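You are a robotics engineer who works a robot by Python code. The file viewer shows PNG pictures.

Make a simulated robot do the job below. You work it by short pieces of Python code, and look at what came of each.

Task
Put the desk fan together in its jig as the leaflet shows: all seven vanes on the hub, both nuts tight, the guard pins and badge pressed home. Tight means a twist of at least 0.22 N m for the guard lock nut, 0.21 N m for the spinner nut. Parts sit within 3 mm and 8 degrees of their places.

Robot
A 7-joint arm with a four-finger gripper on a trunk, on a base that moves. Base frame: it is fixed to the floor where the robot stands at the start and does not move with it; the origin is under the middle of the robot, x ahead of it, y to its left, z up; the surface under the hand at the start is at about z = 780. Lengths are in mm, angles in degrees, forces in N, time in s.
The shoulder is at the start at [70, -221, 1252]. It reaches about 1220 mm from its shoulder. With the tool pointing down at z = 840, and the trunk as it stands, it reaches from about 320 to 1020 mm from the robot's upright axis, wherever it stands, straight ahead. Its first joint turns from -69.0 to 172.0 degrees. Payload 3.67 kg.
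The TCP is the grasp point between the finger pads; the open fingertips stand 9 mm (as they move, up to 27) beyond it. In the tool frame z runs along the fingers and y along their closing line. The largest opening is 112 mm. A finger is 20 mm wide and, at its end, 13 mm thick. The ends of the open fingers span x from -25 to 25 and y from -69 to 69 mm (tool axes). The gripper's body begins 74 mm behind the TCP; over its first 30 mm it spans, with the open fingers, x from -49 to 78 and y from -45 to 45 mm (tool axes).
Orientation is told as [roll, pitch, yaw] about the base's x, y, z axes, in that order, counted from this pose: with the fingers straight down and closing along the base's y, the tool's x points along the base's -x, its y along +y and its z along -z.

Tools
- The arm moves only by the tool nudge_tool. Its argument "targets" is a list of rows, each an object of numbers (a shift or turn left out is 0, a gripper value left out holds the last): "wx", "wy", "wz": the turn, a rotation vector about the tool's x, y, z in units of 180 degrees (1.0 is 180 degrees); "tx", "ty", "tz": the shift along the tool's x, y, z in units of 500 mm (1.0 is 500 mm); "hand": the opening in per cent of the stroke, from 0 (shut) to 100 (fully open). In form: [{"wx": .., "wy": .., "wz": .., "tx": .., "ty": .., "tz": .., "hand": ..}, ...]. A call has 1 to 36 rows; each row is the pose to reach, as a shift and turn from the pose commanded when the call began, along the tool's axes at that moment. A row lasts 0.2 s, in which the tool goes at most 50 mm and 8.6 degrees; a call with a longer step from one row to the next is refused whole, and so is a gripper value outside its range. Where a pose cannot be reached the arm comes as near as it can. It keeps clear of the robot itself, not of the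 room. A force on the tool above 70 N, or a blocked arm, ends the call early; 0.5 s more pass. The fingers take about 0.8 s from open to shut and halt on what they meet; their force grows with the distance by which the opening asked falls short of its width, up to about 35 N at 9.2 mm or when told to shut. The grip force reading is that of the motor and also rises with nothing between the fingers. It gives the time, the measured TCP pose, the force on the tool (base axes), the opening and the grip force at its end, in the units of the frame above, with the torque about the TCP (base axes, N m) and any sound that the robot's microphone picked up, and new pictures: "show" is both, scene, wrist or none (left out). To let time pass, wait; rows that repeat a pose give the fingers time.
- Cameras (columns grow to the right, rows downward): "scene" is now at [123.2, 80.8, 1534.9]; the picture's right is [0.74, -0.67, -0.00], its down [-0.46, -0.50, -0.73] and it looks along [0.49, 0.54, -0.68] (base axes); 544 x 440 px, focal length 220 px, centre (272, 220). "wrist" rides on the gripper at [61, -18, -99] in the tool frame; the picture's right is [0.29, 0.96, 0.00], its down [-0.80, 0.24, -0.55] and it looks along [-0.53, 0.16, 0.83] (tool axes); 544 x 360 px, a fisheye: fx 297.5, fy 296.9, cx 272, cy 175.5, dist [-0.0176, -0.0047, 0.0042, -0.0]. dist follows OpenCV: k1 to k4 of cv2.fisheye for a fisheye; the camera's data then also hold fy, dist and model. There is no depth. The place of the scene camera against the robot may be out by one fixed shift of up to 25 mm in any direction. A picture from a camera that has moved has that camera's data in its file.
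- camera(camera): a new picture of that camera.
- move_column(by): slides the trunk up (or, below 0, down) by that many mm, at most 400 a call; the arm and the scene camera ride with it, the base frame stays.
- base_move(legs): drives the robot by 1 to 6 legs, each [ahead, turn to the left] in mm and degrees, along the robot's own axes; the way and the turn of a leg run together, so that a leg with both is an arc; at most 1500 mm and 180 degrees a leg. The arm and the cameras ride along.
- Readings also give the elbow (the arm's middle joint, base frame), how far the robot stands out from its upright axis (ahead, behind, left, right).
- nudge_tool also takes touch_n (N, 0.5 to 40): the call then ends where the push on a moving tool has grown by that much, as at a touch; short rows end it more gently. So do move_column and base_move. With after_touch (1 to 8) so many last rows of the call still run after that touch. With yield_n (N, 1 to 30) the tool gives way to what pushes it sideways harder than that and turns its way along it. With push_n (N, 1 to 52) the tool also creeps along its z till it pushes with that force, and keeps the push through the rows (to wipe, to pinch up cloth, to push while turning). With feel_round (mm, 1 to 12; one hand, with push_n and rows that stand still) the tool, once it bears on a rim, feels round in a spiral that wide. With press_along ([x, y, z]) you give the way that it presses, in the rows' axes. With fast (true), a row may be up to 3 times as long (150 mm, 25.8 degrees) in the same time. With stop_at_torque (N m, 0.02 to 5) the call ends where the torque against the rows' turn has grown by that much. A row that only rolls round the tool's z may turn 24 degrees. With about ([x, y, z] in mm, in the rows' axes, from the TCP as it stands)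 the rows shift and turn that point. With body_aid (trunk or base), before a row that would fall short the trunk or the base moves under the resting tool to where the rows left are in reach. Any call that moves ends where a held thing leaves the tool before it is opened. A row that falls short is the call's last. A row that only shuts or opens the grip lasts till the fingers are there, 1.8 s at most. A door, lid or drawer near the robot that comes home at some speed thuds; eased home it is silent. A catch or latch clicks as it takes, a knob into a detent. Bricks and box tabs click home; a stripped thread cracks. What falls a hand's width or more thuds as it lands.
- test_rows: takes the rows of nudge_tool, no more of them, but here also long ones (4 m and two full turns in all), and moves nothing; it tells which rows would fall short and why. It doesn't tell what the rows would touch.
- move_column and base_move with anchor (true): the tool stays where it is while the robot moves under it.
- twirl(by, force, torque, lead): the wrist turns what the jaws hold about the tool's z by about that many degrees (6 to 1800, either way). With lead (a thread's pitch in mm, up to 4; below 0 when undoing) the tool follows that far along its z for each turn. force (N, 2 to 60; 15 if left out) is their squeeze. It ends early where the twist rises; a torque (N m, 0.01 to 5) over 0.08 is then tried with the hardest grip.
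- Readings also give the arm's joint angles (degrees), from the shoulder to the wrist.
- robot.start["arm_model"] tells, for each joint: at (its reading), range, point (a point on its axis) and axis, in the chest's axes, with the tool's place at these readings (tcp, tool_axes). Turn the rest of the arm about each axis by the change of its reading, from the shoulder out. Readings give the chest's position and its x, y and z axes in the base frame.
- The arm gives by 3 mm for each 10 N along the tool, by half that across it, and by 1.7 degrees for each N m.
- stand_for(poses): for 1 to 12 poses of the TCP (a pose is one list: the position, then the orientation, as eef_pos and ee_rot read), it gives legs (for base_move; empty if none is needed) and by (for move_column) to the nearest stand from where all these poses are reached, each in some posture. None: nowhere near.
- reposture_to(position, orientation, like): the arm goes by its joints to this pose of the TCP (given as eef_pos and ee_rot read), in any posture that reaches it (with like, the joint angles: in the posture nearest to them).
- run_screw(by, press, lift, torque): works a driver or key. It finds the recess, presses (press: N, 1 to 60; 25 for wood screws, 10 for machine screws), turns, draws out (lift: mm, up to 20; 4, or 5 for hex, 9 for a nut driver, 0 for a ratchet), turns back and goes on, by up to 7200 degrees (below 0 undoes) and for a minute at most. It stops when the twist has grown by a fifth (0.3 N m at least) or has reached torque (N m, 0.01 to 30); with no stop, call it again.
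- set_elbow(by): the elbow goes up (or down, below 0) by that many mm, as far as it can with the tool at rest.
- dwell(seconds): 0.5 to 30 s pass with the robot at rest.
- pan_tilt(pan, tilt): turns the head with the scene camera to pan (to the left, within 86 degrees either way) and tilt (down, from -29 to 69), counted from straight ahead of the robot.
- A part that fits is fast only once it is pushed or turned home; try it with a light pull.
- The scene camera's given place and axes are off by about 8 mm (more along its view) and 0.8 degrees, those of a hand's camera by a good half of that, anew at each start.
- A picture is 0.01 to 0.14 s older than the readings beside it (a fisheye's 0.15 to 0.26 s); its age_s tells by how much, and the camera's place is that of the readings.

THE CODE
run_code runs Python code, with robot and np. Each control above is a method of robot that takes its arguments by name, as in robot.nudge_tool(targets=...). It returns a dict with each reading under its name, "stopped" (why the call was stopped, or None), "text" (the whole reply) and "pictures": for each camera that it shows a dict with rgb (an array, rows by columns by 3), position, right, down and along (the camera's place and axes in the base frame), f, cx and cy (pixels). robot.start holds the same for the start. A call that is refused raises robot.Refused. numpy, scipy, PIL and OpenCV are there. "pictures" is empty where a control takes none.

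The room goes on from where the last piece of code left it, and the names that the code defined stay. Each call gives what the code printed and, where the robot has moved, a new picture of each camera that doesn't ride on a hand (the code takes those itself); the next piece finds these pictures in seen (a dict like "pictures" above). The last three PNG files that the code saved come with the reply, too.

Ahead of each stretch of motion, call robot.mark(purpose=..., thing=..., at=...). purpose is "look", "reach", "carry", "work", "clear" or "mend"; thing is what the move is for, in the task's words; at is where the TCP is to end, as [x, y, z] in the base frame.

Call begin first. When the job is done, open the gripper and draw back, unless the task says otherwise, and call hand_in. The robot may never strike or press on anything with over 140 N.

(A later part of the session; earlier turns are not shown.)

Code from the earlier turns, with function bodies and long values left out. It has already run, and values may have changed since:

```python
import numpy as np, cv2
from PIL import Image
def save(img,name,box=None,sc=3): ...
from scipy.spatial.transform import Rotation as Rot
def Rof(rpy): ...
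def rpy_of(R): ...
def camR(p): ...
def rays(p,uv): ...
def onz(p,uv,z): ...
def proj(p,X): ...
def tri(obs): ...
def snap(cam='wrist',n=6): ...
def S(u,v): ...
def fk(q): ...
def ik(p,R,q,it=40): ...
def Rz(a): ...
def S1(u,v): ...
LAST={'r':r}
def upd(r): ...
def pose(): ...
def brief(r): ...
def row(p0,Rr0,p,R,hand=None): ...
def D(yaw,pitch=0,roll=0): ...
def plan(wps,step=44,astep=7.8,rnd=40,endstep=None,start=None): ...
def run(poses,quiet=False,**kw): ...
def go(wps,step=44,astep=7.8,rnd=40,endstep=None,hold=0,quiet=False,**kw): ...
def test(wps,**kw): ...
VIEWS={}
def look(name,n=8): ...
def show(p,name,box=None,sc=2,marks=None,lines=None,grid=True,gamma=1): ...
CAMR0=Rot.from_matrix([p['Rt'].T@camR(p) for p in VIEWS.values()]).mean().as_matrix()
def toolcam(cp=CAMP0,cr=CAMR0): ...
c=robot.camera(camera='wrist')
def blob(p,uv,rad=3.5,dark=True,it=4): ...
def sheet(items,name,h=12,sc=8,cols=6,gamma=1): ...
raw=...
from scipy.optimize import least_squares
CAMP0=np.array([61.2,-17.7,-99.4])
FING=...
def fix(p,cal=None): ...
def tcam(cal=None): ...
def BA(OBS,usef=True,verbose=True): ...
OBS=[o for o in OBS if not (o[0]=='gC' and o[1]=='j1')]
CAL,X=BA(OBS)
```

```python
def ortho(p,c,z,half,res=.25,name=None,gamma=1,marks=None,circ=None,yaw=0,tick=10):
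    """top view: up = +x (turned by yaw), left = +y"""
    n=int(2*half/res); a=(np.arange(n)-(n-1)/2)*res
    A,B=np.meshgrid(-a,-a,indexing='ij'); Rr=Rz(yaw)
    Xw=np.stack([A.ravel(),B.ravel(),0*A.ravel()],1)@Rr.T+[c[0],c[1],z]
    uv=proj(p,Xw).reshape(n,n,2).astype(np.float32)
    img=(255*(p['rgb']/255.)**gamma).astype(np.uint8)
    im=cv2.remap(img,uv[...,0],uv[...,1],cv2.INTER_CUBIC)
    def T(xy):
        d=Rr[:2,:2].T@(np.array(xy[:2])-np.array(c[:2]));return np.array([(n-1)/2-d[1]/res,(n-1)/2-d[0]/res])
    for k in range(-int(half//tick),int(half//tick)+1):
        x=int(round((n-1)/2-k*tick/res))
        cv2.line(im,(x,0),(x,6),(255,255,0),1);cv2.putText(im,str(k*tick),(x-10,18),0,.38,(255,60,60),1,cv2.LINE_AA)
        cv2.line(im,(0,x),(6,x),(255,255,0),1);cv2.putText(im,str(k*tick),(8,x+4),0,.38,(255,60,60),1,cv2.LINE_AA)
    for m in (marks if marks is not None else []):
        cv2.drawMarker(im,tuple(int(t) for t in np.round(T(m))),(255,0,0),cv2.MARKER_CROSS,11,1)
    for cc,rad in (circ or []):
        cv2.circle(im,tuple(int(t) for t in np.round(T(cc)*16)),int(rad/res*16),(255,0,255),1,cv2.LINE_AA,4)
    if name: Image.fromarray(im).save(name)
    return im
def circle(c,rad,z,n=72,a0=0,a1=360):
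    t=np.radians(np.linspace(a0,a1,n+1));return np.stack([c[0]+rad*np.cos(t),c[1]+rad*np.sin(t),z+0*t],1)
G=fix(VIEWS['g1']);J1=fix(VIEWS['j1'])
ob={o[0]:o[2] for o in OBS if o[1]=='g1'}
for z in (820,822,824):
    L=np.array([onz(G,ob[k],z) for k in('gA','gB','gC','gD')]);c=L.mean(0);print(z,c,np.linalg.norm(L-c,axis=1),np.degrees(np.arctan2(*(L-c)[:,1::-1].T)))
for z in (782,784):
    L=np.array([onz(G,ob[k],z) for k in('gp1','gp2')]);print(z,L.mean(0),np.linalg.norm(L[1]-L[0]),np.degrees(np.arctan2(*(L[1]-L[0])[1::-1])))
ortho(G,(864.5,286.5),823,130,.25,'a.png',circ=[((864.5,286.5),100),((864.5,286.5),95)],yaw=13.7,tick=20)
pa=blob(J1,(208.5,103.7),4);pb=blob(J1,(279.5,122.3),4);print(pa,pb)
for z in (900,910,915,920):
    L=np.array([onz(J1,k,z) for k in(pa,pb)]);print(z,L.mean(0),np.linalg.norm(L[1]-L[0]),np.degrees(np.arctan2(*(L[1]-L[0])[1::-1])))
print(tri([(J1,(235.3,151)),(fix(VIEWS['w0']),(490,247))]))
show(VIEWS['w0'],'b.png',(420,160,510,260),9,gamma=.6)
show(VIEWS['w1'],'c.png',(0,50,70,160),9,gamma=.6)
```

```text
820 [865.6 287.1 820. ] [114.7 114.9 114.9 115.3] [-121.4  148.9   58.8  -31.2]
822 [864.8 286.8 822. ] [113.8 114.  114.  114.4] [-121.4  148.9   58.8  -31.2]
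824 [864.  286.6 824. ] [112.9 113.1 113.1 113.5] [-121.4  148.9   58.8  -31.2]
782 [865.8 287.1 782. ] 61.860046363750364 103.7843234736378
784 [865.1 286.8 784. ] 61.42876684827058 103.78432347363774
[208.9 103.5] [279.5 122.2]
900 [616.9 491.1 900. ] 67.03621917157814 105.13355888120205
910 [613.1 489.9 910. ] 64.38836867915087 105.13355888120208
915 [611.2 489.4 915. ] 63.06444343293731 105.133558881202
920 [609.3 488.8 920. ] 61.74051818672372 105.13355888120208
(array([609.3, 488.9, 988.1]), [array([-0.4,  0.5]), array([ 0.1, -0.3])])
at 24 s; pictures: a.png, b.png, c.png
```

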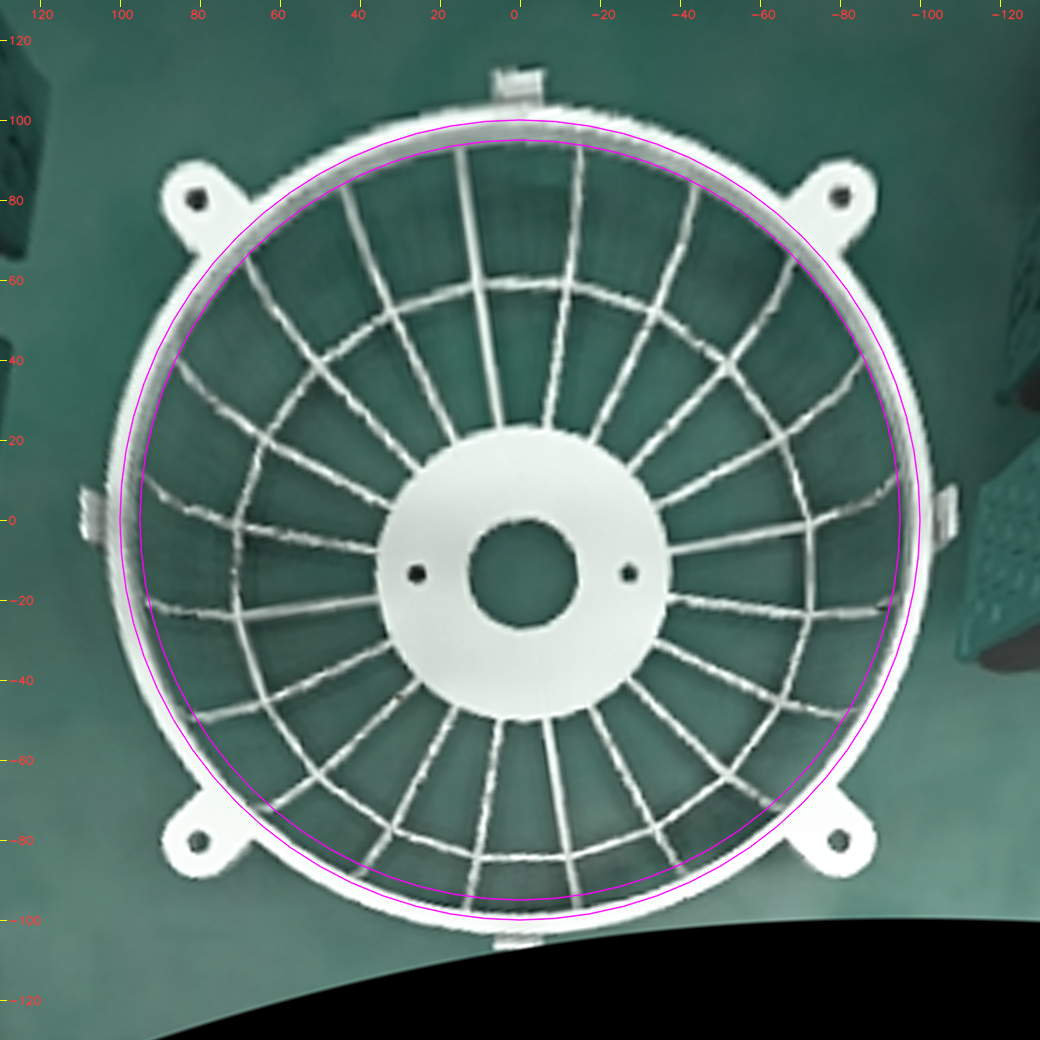

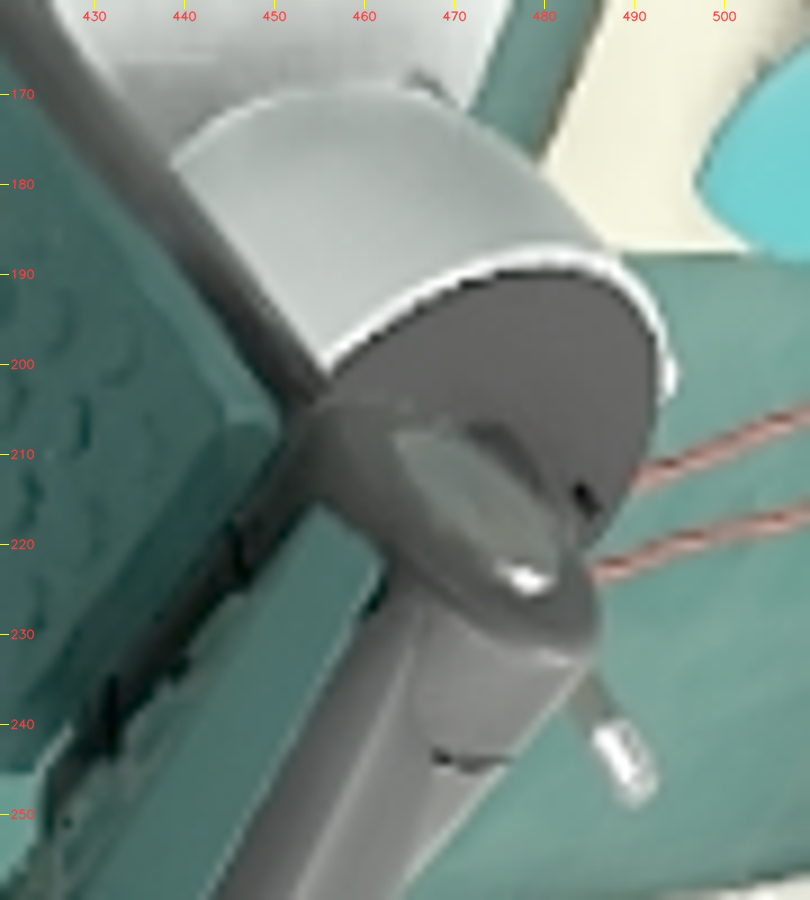

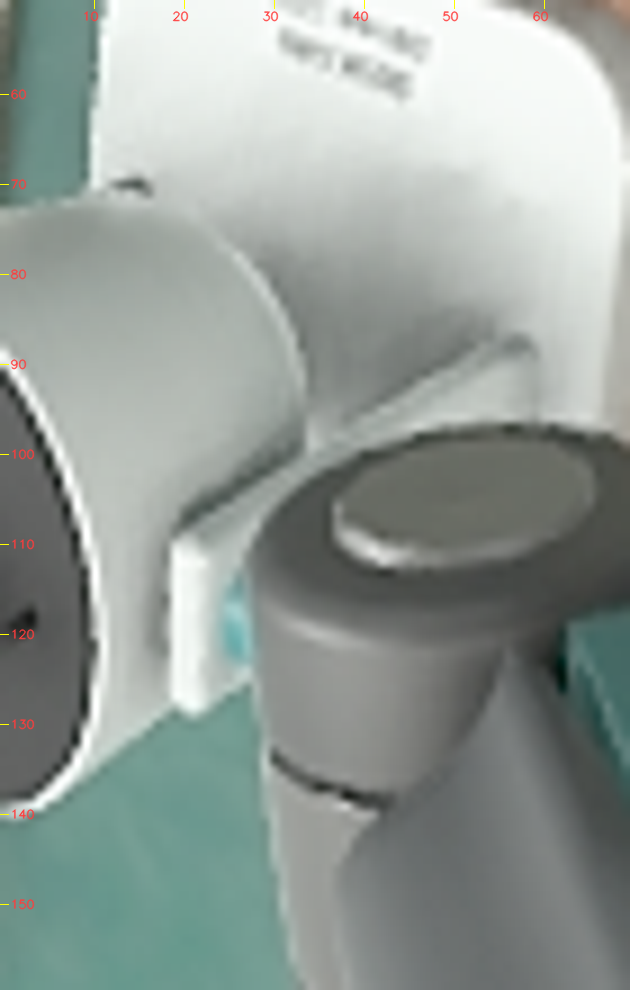

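```python
W0=fix(VIEWS['w0'])
print('box corner',onz(W0,(207,232),780),onz(G,(122,75),780), onz(W0,(212,268),780))
GC=np.array([864.9,286.8,822.]); GY=13.75
psi=GY-21.5
gp=GC+99.4*np.array([np.cos(np.radians(psi-90)),np.sin(np.radians(psi-90)),0]); print(gp)
robot.mark(purpose='reach',thing='rear guard',at=[gp[0],gp[1],835])
go([((gp[0],gp[1],895),D(psi),26)],endstep=6,hold=1)
p=look('g2');G2=fix(p);print(G2['tcp'],rpy_of(G2['Rt']))
show(G2,'a.png',lines=[proj(G2,circle(GC,103.5,822)),proj(G2,circle(GC,98.5,822))])
show(G2,'b.png',(190,60,350,240),6,gamma=.7)
```

```text
box corner [886.1 131.  780. ] [885.  127.9 780. ] [998.7 159.1 780. ]
[851.5 188.3 822. ]
t 25.4 pos [850.4, 187.1, 893.9] rot [0.1, -0.2, -8.3] F [-0.9, -0.6, -0.4] M [-0.01, 0.02, -0.02] w 28.7 gf 0.0 q [126, 52, 14, 87, -58, -49, 41] stop None
   > joints allow a turn about the tool's z of: [210.0, -220.0]
[850.5 187.6 895.4] [ 0.3 -0.2 -8.1]
at 25 s; pictures: scene, a.png, b.png
```

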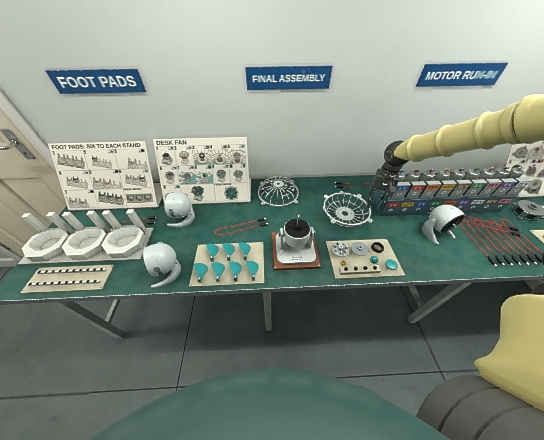

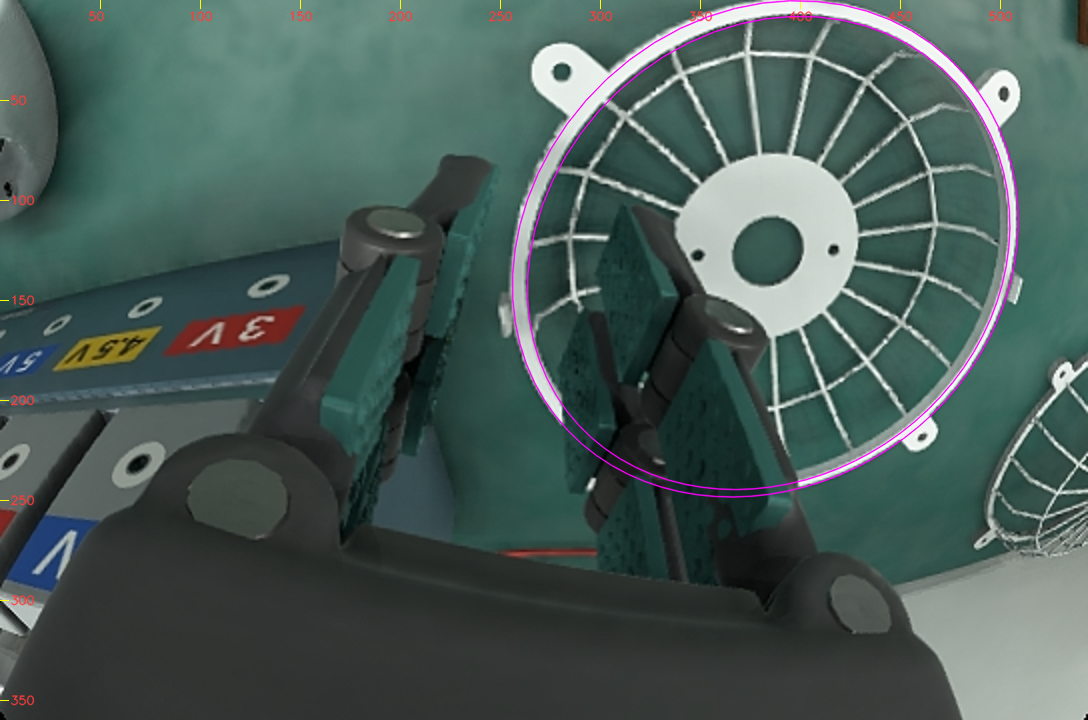

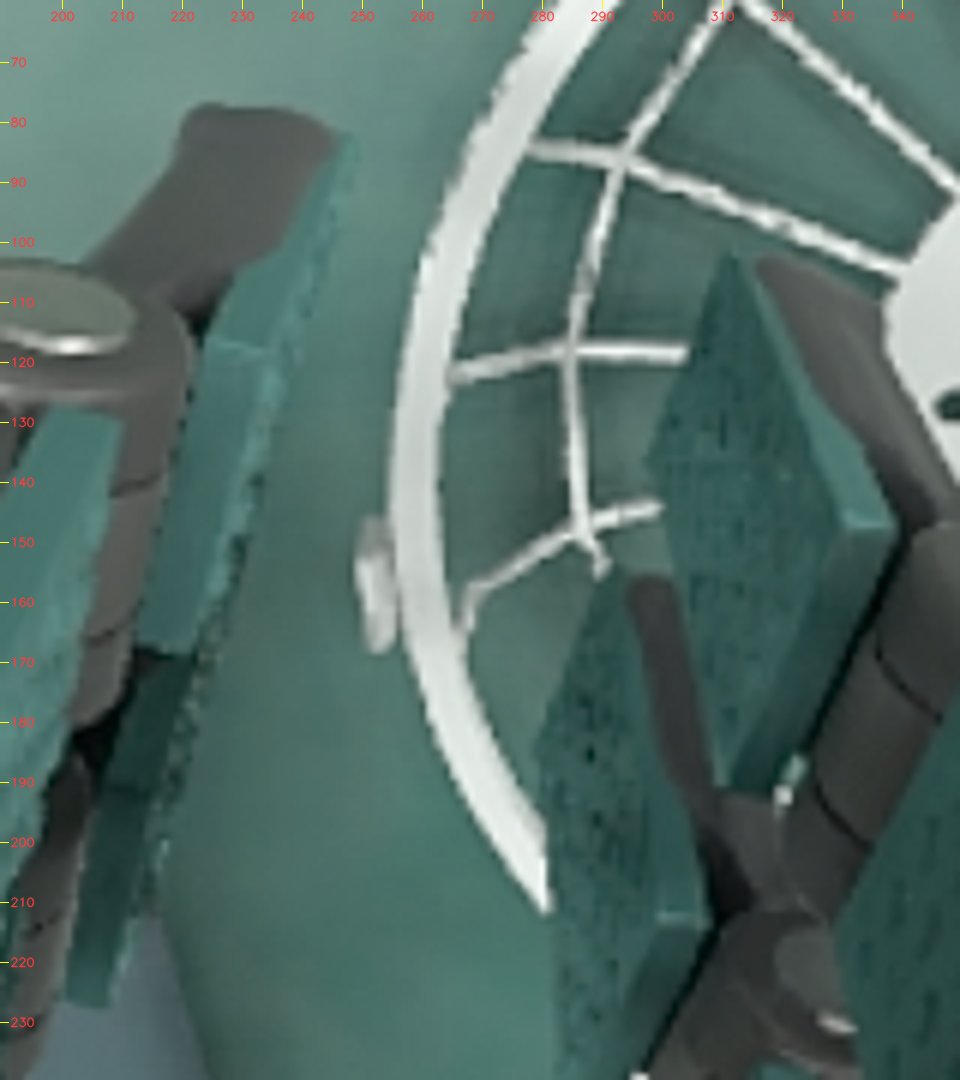

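```python
def tipfit(obs):
    tcx=tcam()
    f=lambda x:np.ravel([proj(tcx,np.array([a+x[2],s*x[0]+x[3],x[1]]))-uv for (a,s),uv in obs])
    s=least_squares(lambda x:np.r_[f(x),x[2]/.3,x[3]/.3],[15,20,0,0]);print('half,ztip,dx,dy',np.round(s.x,2).tolist(),f(s.x))
tipfit([((24.7,-1),(249,83.5)),((24.7,1),(311.5,102)),((5.2,1),(297,137)),((-5.2,1),(292.5,155)),((-24.7,1),(278.5,185))])
new=[('gA','g2',281,35.5,7,1),('gB','g2',501.5,46.5,4,1),('gC','g2',462,218,2.5,1),('gp1','g2',349,127.5,4,1),('gp2','g2',416.5,124.5,4,1)]
OBS+=[(n,v,blob(VIEWS[v],(a,b),rad,bool(dk))) for n,v,a,b,rad,dk in new]
CAL,X=BA(OBS)
def pose():
    q=fix(robot.camera(camera='wrist')['pictures']['wrist']); return q['tcp'],q['Rt']
print(pose()[0])
```

```text
half,ztip,dx,dy [14.92, 26.68, -0.05, 0.09] [-0.1 -0.4  0.  -0.5  0.7  0.3 -1.6  0.   0.6  0.3]
cal [1.12, 3.09, -4.11, 0.41, 0.16, -0.22] sd [0.48, 0.33, 0.92, 0.1, 0.1, 0.06] g [24.7  5.2 56.1  9. ] rms 0.22 0.18
fL [849.2 680.2 783.8] [('j1', [0.0, 0.1]), ('g1', [-0.0, -0.0])]
fR [894.5 523.4 784.3] [('j1', [-0.1, 0.1]), ('l2', [0.0, -0.1])]
fc [945.3 628.2 841.9] [('l2', [0.0, 0.4]), ('l1', [-0.1, -1.0])]
gA [805.6 189.  820.2] [('g1', [-0.0, 0.1]), ('w0', [0.2, 0.0]), ('g2', [-0.1, -0.1])]
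gB [766.9 346.3 820. ] [('g1', [-0.0, 0.1]), ('w0', [0.0, 0.0]), ('g2', [0.0, -0.1])]
gC [924.  384.7 820.9] [('g1', [0.0, -0.0]), ('w0', [-0.1, -0.6]), ('g2', [0.1, 0.1])]
gp1 [872.2 256.8 783.1] [('g1', [-0.0, -0.0]), ('w0', [0.0, -0.1]), ('g2', [0.0, 0.1])]
gp2 [857.6 316.8 782.7] [('g1', [0.0, -0.1]), ('w0', [-0.1, -0.1]), ('g2', [0.0, 0.1])]
jBR [709.5 430.8 792.5] [('j1', [0.1, 0.4]), ('g1', [-0.1, -0.2])]
jFL [508.3 546.7 792.2] [('j1', [0.2, -0.2]), ('w0', [-0.5, 0.1]), ('w1', [-0.0, 0.1])]
jFR [551.  388.5 791.7] [('w0', [-0.0, 0.1]), ('w1', [0.0, -0.1])]
vFL [377.4 832.9 782.7] [('w1', [0.0, -0.0]), ('j1', [-0.0, 0.0])]
vFR [445.  583.4 784. ] [('w1', [0.0, 0.8]), ('j1', [0.0, -0.4])]
{'g1': [-0.04, -0.13, -0.1, -0.02, 0.01, 0.01], 'g2': [-0.01, -0.02, 0.19, 0.01, -0.01, -0.0], 'j1': [-0.14, 0.06, 0.15, 0.01, 0.0, 0.02], 'l1': [-0.16, -0.04, -0.11, 0.01, 0.02, -0.02], 'l2': [0.1, 0.06, 0.06, 0.0, -0.01, 0.01], 'w0': [0.07, -0.05, -0.22, -0.03, 0.01, -0.02], 'w1': [0.19, 0.12, 0.02, 0.01, -0.03, 0.02]}
[850.5 187.6 895.4]
at 25 s; pictures: none, as the robot has not moved
```

```python
def tipz(w): return 27-(70-np.sqrt(70**2-(w/2-9)**2))
def hp(w): return w/112.2*100
def grip(hand,n=1,quiet=False):
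    r=upd(robot.nudge_tool(targets=[{'hand':float(hand)}]*n))
    if not quiet: brief(r)
    return r
def state(): 
    p,R=pose(); print('rest',p,rpy_of(R)); return p,R
GC=np.array([865.1,286.9,821.])
gp=GC+99.4*np.array([np.cos(np.radians(psi-90)),np.sin(np.radians(psi-90)),0])
robot.mark(purpose='reach',thing='rear guard',at=[gp[0],gp[1],837])
go([((gp[0],gp[1],837),D(psi))],step=25,endstep=4)
state()
grip(0); state()
p=look('g3');G3=fix(p)
show(G3,'a.png',lines=[proj(G3,circle(GC,103.5,821)),proj(G3,circle(GC,16,783))])
```

```text
t 27.2 pos [849.8, 188.9, 833.8] rot [-0.5, 0.2, -7.7] F [-0.2, -0.8, -0.4] M [0.01, 0.0, 0.03] w 28.7 gf 0.1 q [119, 50, 16, 84, -58, -45, 40] stop None
   > joints allow a turn about the tool's z of: [210.0, -220.0]
rest [850.7 188.2 835.6] [-0.5  0.1 -7.6]
t 28.0 pos [850.3, 189.4, 834.0] rot [-0.5, 0.2, -7.7] F [0.5, 0.1, -0.1] M [0.04, 0.01, -0.01] w 0.2 gf 28.6 q [118, 50, 16, 84, -58, -46, 40] stop None
   > mean force: [-0.11, 0.12, 0.11]
   > joints allow a turn about the tool's z of: [210.0, -220.0]
rest [851.  188.7 835.7] [-0.5  0.1 -7.6]
at 28 s; pictures: scene, a.png
```

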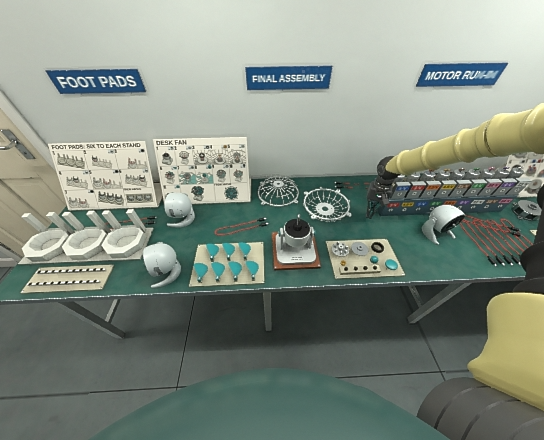

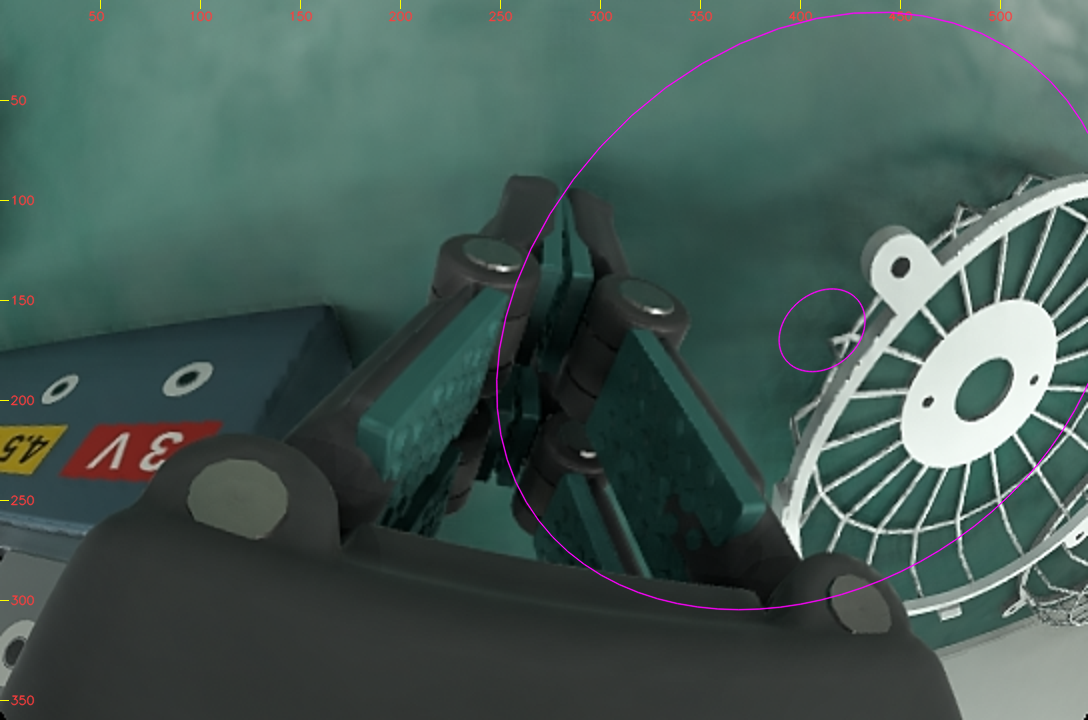

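```python
show(G3,'a.png',(380,70,544,330),5,gamma=.8)
ps2=snap('scene',6); save(ps2['rgb'],'b.png',(240,160,420,290),6)
h=[blob(G3,(450.5,133.5),7),blob(G3,(464,200.7),4),blob(G3,(517,190),3.5)]
print(h)
L=[onz(G3,h[0],820.3),onz(G3,h[1],783),onz(G3,h[2],783)];print(L)
c=(L[1]+L[2])/2;print(c,np.linalg.norm(L[2]-L[1]),np.degrees(np.arctan2(*(L[2]-L[1])[1::-1])),np.linalg.norm((L[0]-c)[:2]),np.degrees(np.arctan2(*(L[0]-c)[1::-1])))
```

```text
[array([449.9, 133.3]), array([463.5, 200.5]), array([516.6, 189.6])]
[array([824.8, 277.1, 820.3]), array([886.1, 349.3, 783. ]), array([867.1, 407.7, 783. ])]
[876.6 378.5 783. ] 61.41947099594187 108.08865680828794 113.83110945255352 -117.07534201496206
at 28 s; pictures: a.png, b.png
```

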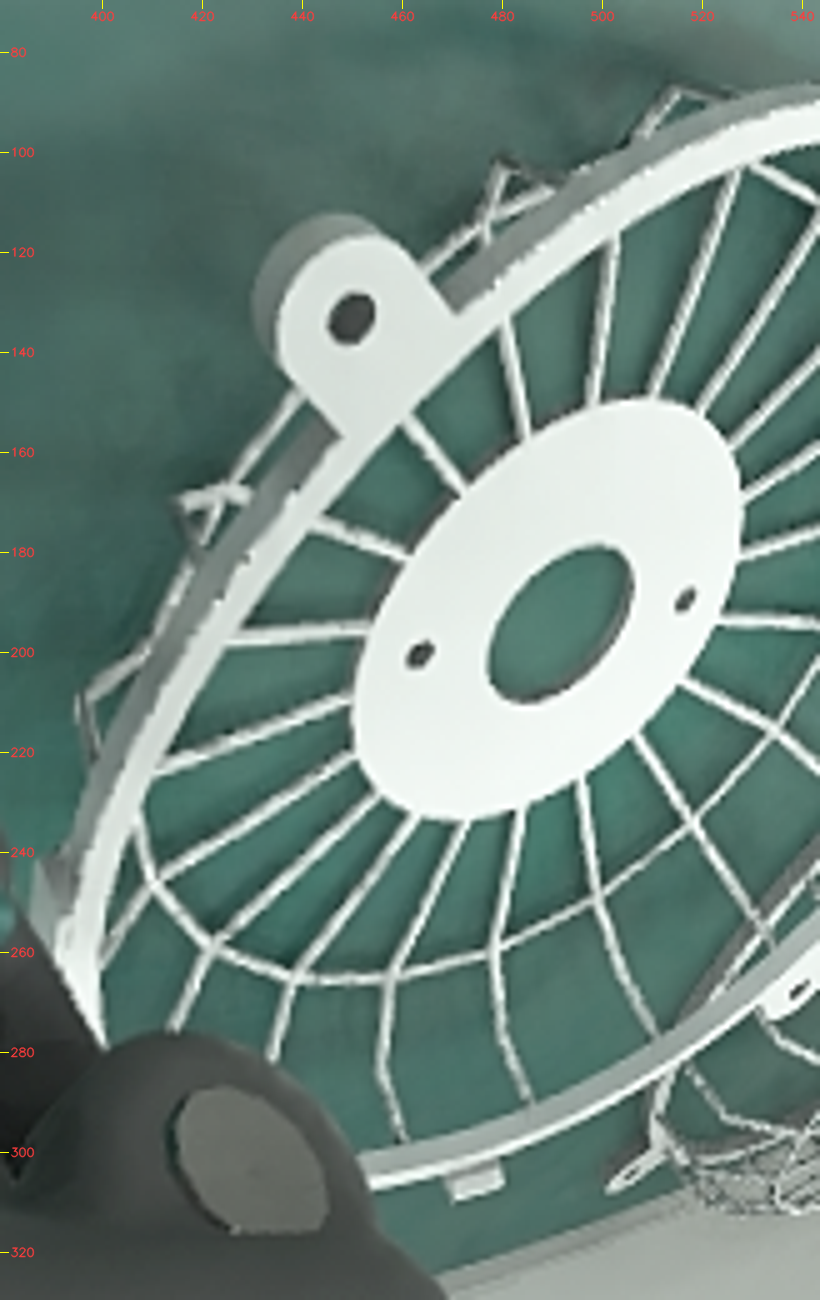

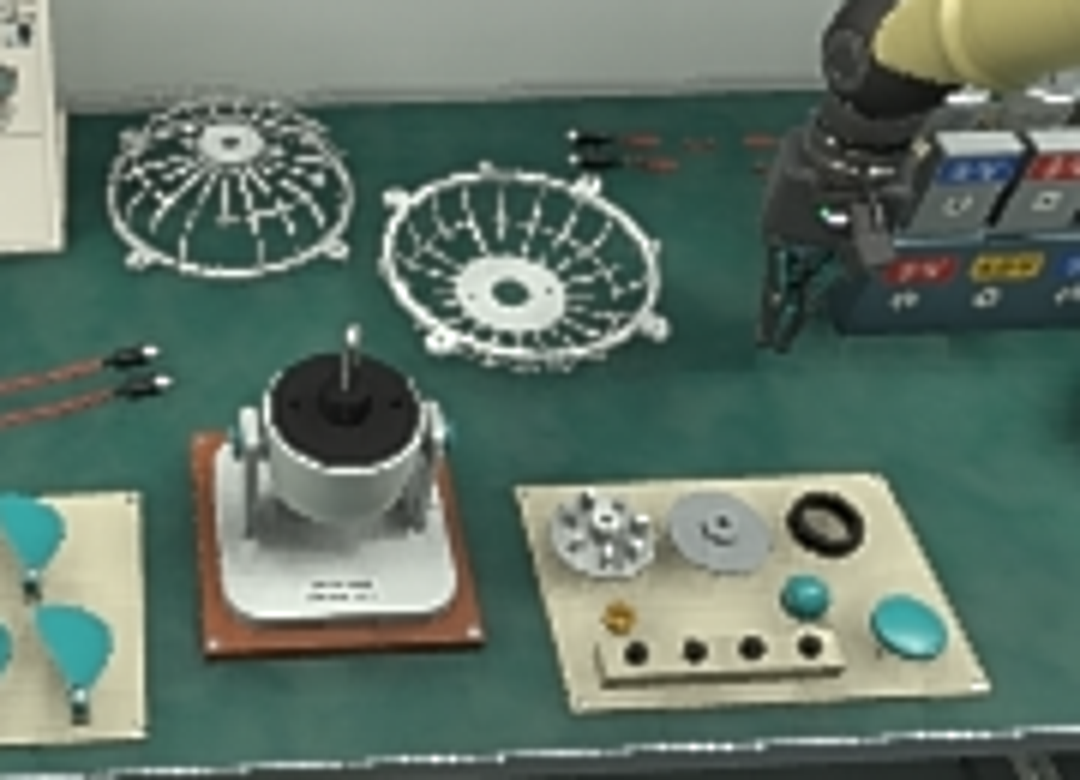

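```python
GC=np.array([876.6,378.5,821.]);GY=18.05
def rz_of(p,uv,c,ang):
    e=np.array([np.cos(np.radians(ang)),np.sin(np.radians(ang)),0]);n=np.array([-e[1],e[0],0]);d=rays(p,uv)[0];o=p['position']
    X=o+d*((c-o)@n)/(d@n);return np.array([(X-c)@e,X[2]])
for uv in [(415,169.5),(396,209),(480,102),(515.5,88),(456,283),(479,280),(458,265),(478,259),(460,297),(485,290),(421.5,259),(438.5,265)]:
    out=[]
    for k in range(20):
        a=GY+9+18*k; q=rz_of(G3,uv,GC,a)
        if 70<q[0]<106 and 778<q[1]<822: out.append((int(9+18*k),q.round(1).tolist()))
    print(uv,out)
lines=[proj(G3,circle(GC,103.5,z)) for z in(821,815)]+[proj(G3,circle(GC,98.5,z)) for z in(821,815)]
show(G3,'a.png',(380,70,544,330),5,gamma=.8,lines=lines)
show(G3,'b.png',(210,70,360,260),6,gamma=.6)
```

```text
(415, 169.5) [(243, [96.5, 794.6])]
(396, 209) [(261, [98.1, 796.5])]
(480, 102) [(207, [97.7, 796.5])]
(515.5, 88) [(189, [97.6, 797.8])]
(456, 283) [(333, [73.6, 815.1]), (351, [97.5, 797.0])]
(479, 280) [(9, [104.2, 797.5])]
(458, 265) [(351, [82.7, 785.9])]
(478, 259) [(9, [83.4, 784.7])]
(460, 297) [(351, [100.6, 812.4])]
(485, 290) [(9, [102.0, 812.6])]
(421.5, 259) [(279, [82.4, 820.3]), (297, [78.9, 803.0]), (315, [83.5, 785.5])]
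(438.5, 265) [(315, [71.4, 802.1]), (333, [82.9, 785.7])]
at 28 s; pictures: a.png, b.png
```

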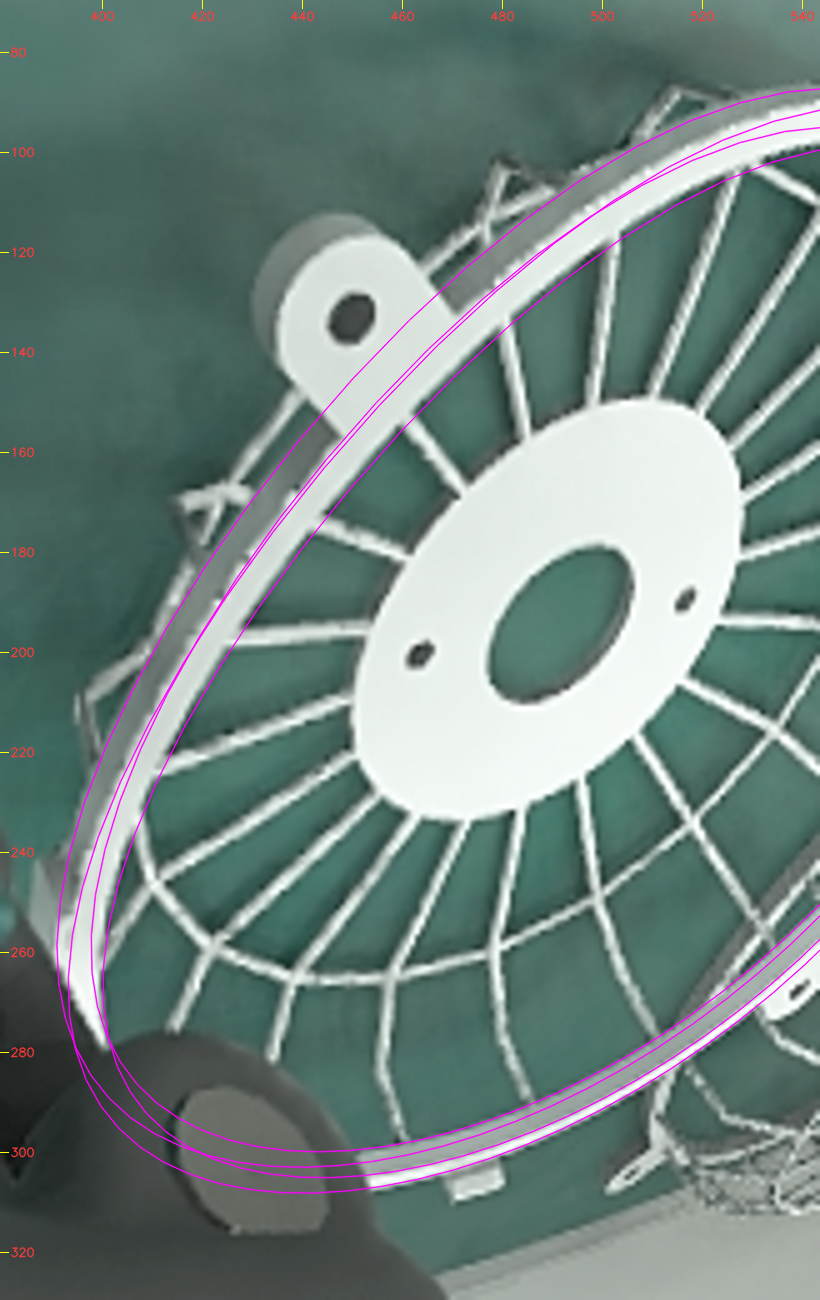

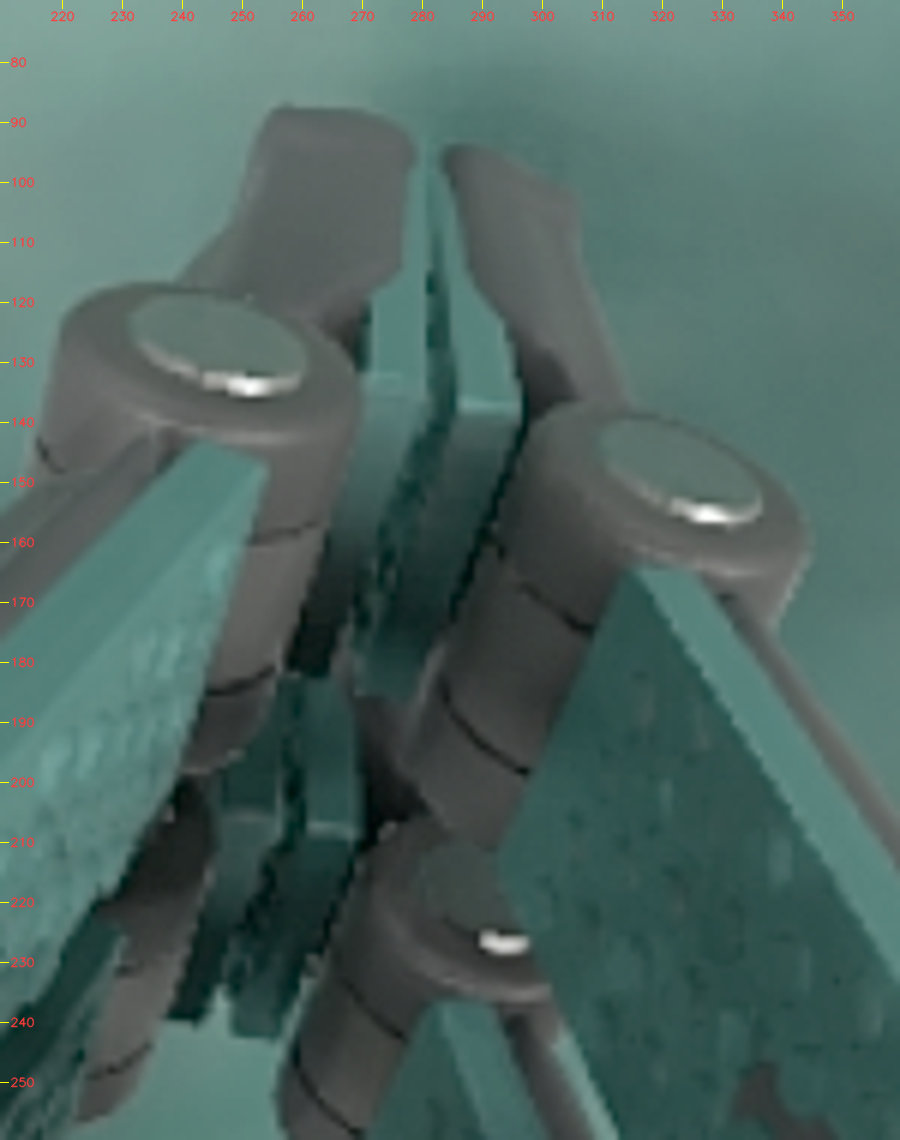

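```python
LOG=[]
def pose():
    q=fix(robot.camera(camera='wrist')['pictures']['wrist']); LOG.append(q); return q['tcp'],q['Rt']
def ed(a): return np.array([np.cos(np.radians(a)),np.sin(np.radians(a)),0])
la=GY-135; psi=la+90
gp=GC+108.6*ed(la); print(gp,psi)
robot.mark(purpose='mend',thing='rear guard',at=[gp[0],gp[1],837])
go([((848,200,872),D(-12),hp(40)),((gp[0],gp[1],880),D(psi),hp(40)),((gp[0],gp[1],856),D(psi),hp(40))],step=35,rnd=15,endstep=5)
G4=fix(look('g4'));state()
def guardlines(p,c,yaw,z0):
    L=[proj(p,circle(c,103.5,z0+41)),proj(p,circle(c,98.5,z0+41)),proj(p,circle(c,16,z0+3))]
    for k in range(4): L.append(proj(p,circle(c+114*ed(yaw+45+90*k),2.7,z0+41,16)))
    for k in range(2): L.append(proj(p,circle(c+30.7*ed(yaw+90+180*k),2.7,z0+3,16)))
    return L
show(G4,'a.png',lines=guardlines(G4,GC,GY,780))
```

```text
[827.4 281.7 821. ] -26.950000000000003
t 30.0 pos [826.0, 284.1, 858.1] rot [0.1, 0.2, -26.9] F [1.5, -0.2, 0.7] M [0.03, 0.04, 0.02] w 40.0 gf 0.0 q [121, 42, 14, 90, -54, -42, 66] stop None
   > joints allow a turn about the tool's z of: [190.0, -240.0]
rest [827.1 283.5 858.1] [  0.2   0.1 -26.9]
at 30 s; pictures: scene, a.png
```

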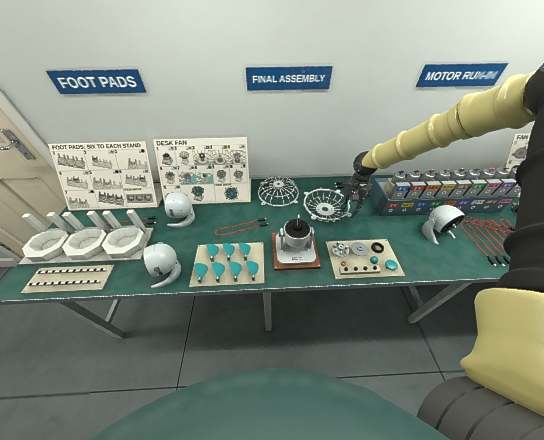

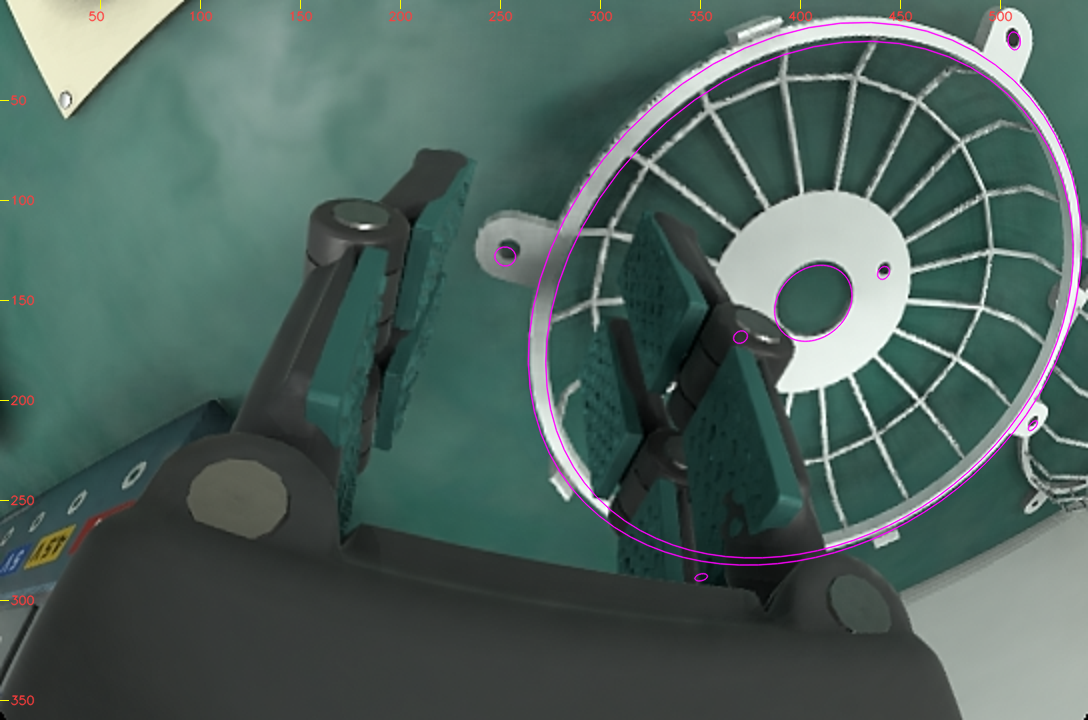

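```python
CMD={'p':pose()[0],'R':pose()[1]}; ERR=[]
def track(rw):
    R=CMD['R']; CMD['p']=CMD['p']+R@np.array([rw.get('tx',0),rw.get('ty',0),rw.get('tz',0)])*500
    CMD['R']=R@Rot.from_rotvec(np.pi*np.array([rw.get('wx',0),rw.get('wy',0),rw.get('wz',0)])).as_matrix()
def run(poses,quiet=False,ref=None,**kw):
    p0,Rr0=ref if ref else pose()
    while poses:
        ch=poses[:36];poses=poses[36:]
        rows=[row(p0,Rr0,*c) for c in ch]
        r=upd(robot.nudge_tool(targets=rows,**kw)); track(rows[-1])
        if r['stopped']:break
        p0,Rr0=ch[-1][0],ch[-1][1]
    p,R=pose()
    if r['stopped'] or any(k in kw for k in('push_n','yield_n')): CMD['p'],CMD['R']=p,R
    e=np.r_[p-CMD['p'],Rot.from_matrix(R@CMD['R'].T).as_rotvec(degrees=True)];ERR.append((p,e))
    if not quiet: brief(r); print('   rest',p,np.round(rpy_of(R),2).tolist(),'rest-cmd',np.round(e,2).tolist())
    return r
lugA=onz(G4,blob(G4,(253.5,124.8),8),820.3);print(lugA,GC+114*ed(la))
gp=lugA-5.4*ed(la)
robot.mark(purpose='mend',thing='rear guard',at=[gp[0],gp[1],837])
go([((gp[0],gp[1],837),D(psi))],step=12,endstep=3)
G5=fix(look('g5'))
show(G5,'a.png',lines=guardlines(G5,GC,GY,780))
```

```text
[823.6 278.3 820.3] [824.9 276.9 821. ]
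t 31.0 pos [825.9, 281.1, 835.3] rot [0.1, 0.2, -26.9] F [0.1, 0.7, 0.0] M [0.0, 0.02, -0.02] w 40.0 gf 0.0 q [119, 42, 14, 89, -54, -40, 66] stop None
   > joints allow a turn about the tool's z of: [190.0, -250.0]
   rest [825.1 281.7 835.2] [0.14, -0.02, -26.89] rest-cmd [-0.91, -1.44, -1.83, 0.11, -0.09, 0.06]
at 31 s; pictures: scene, a.png
```

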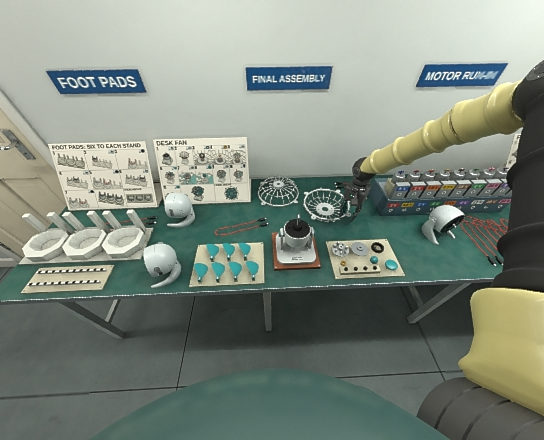

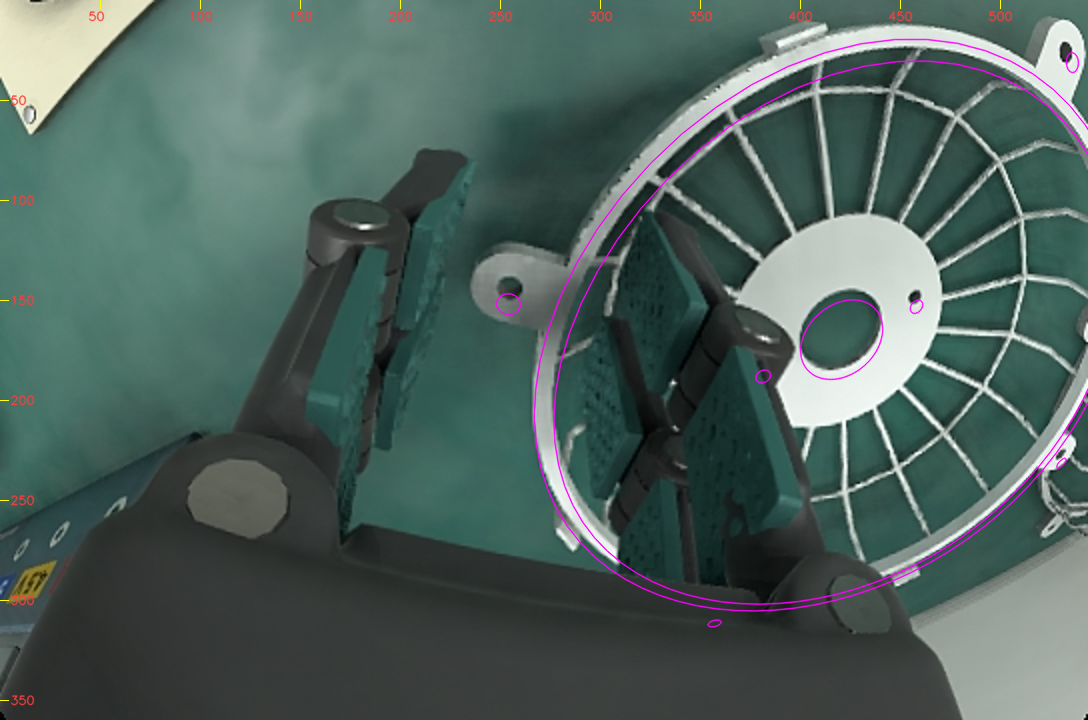

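```python
G5b=fix(look('g5b'))
print(G5['position'],G5b['position'],G5['age_s'],G5b['age_s'])
for P in (G4,G5,G5b):
    uv=(33,50) if P is G4 else (15,57)
    s=blob(P,uv,4,False); h=blob(P,(253.5,124.8) if P is G4 else (254.5,144),9); h2=blob(P,(441.5,135) if P is G4 else (457.5,148.5),4)
    print(s,onz(P,s,784),h,onz(P,h,820.3),onz(P,h2,783))
print('w0 screw',onz(W0,blob(W0,(214,173),3),784))
print([blob(q,(254.5,144),9) for q in LOG[-3:]])
show(G5b,'a.png',lines=guardlines(G5b,GC,GY,780))
```

```text
[762.8 296.7 938.6] [762.8 296.7 938.6] 0.196 0.196
[33.6 49.9] [739.6 122.7 784. ] [254.4 124.4] [823.6 278.3 820.3] [865.4 407.8 783. ]
[17.  57.4] [739.  124.7 784. ] [255.2 143.8] [821.5 278.2 820.3] [863.  406.2 783. ]
[17.  57.3] [738.9 124.7 784. ] [255.2 143.8] [821.5 278.2 820.3] [863.  406.2 783. ]
w0 screw [748.9 120.3 784. ]
[array([255.2, 143.8]), array([255.2, 143.8]), array([255.2, 143.8])]
at 31 s; pictures: a.png
```

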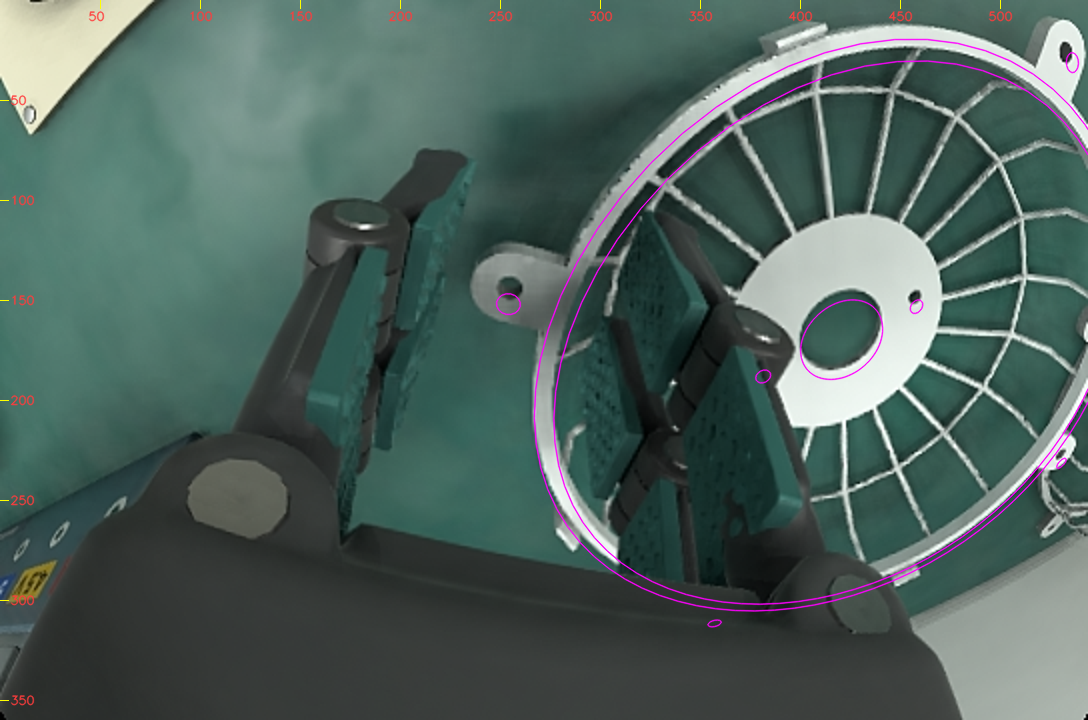

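```python
r=upd(robot.dwell(seconds=0.5));brief(r)
G5c=fix(look('g5c'));print(G5c['position'],G5c['tcp'],rpy_of(G5c['Rt']))
P=G5c
s=blob(P,(17,57),4,False); h=blob(P,(254.5,144),9); h2=blob(P,(457.5,148.5),4)
print(s,onz(P,s,784),h,onz(P,h,820.3),onz(P,h2,783))
```

```text
t 31.5 pos [825.9, 281.2, 835.5] rot [0.2, 0.2, -26.9] F [-0.9, -0.7, 0.6] M [-0.02, 0.0, -0.04] w 40.0 gf 0.2 q [119, 42, 14, 89, -54, -40, 66] stop None
   > mean force: [0.09, -0.42, 0.12]
[762.7 296.7 938.8] [825.1 281.8 835.4] [  0.2  -0.  -26.9]
[16.1 59.3] [739.8 123.  784. ] [256.3 147. ] [823.2 278.4 820.3] [865.2 408.4 783. ]
at 32 s; pictures: scene
```

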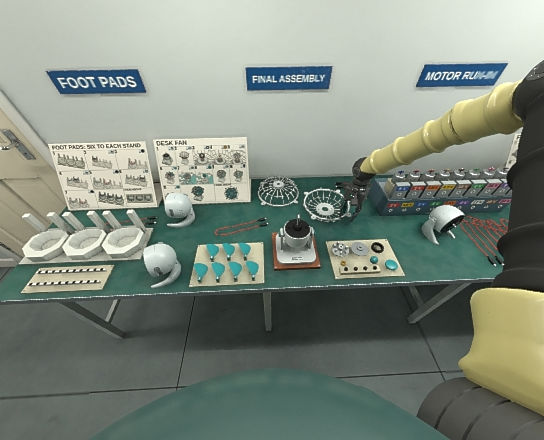

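```python
def look(name,n=8,settle=True):
    if settle: upd(robot.dwell(seconds=0.5))
    p=snap('wrist',n); p['w']=LAST['r']['gripper_width']; VIEWS[name]=p; return fix(p)
def squeeze(ws,quiet=False):
    r=upd(robot.nudge_tool(targets=[{'hand':float(hp(w))} for w in ws]))
    if not quiet: brief(r)
    return r
robot.mark(purpose='mend',thing='rear guard',at=[825.1,281.8,835.4])
squeeze([31,26,22])
G6=look('g6'); brief(LAST['r'])
GC=np.array([875.3,380,821.])
show(G6,'a.png',lines=guardlines(G6,GC,GY,780))
```

```text
t 32.8 pos [824.6, 281.5, 835.9] rot [0.0, 0.1, -27.0] F [-0.3, -0.6, -0.1] M [-0.02, 0.02, -0.01] w 24.8 gf 7.5 q [119, 42, 14, 89, -54, -40, 66] stop None
   > mean force: [-0.02, 0.02, -0.14]
   > joints allow a turn about the tool's z of: [190.0, -250.0]
t 33.3 pos [824.8, 281.6, 835.9] rot [0.0, 0.0, -27.0] F [-0.6, 0.0, -0.5] M [0.03, 0.04, 0.05] w 24.8 gf 7.8 q [119, 42, 14, 89, -54, -40, 66] stop None
   > mean force: [0.1, -0.12, 0.28]
at 33 s; pictures: scene, a.png
```

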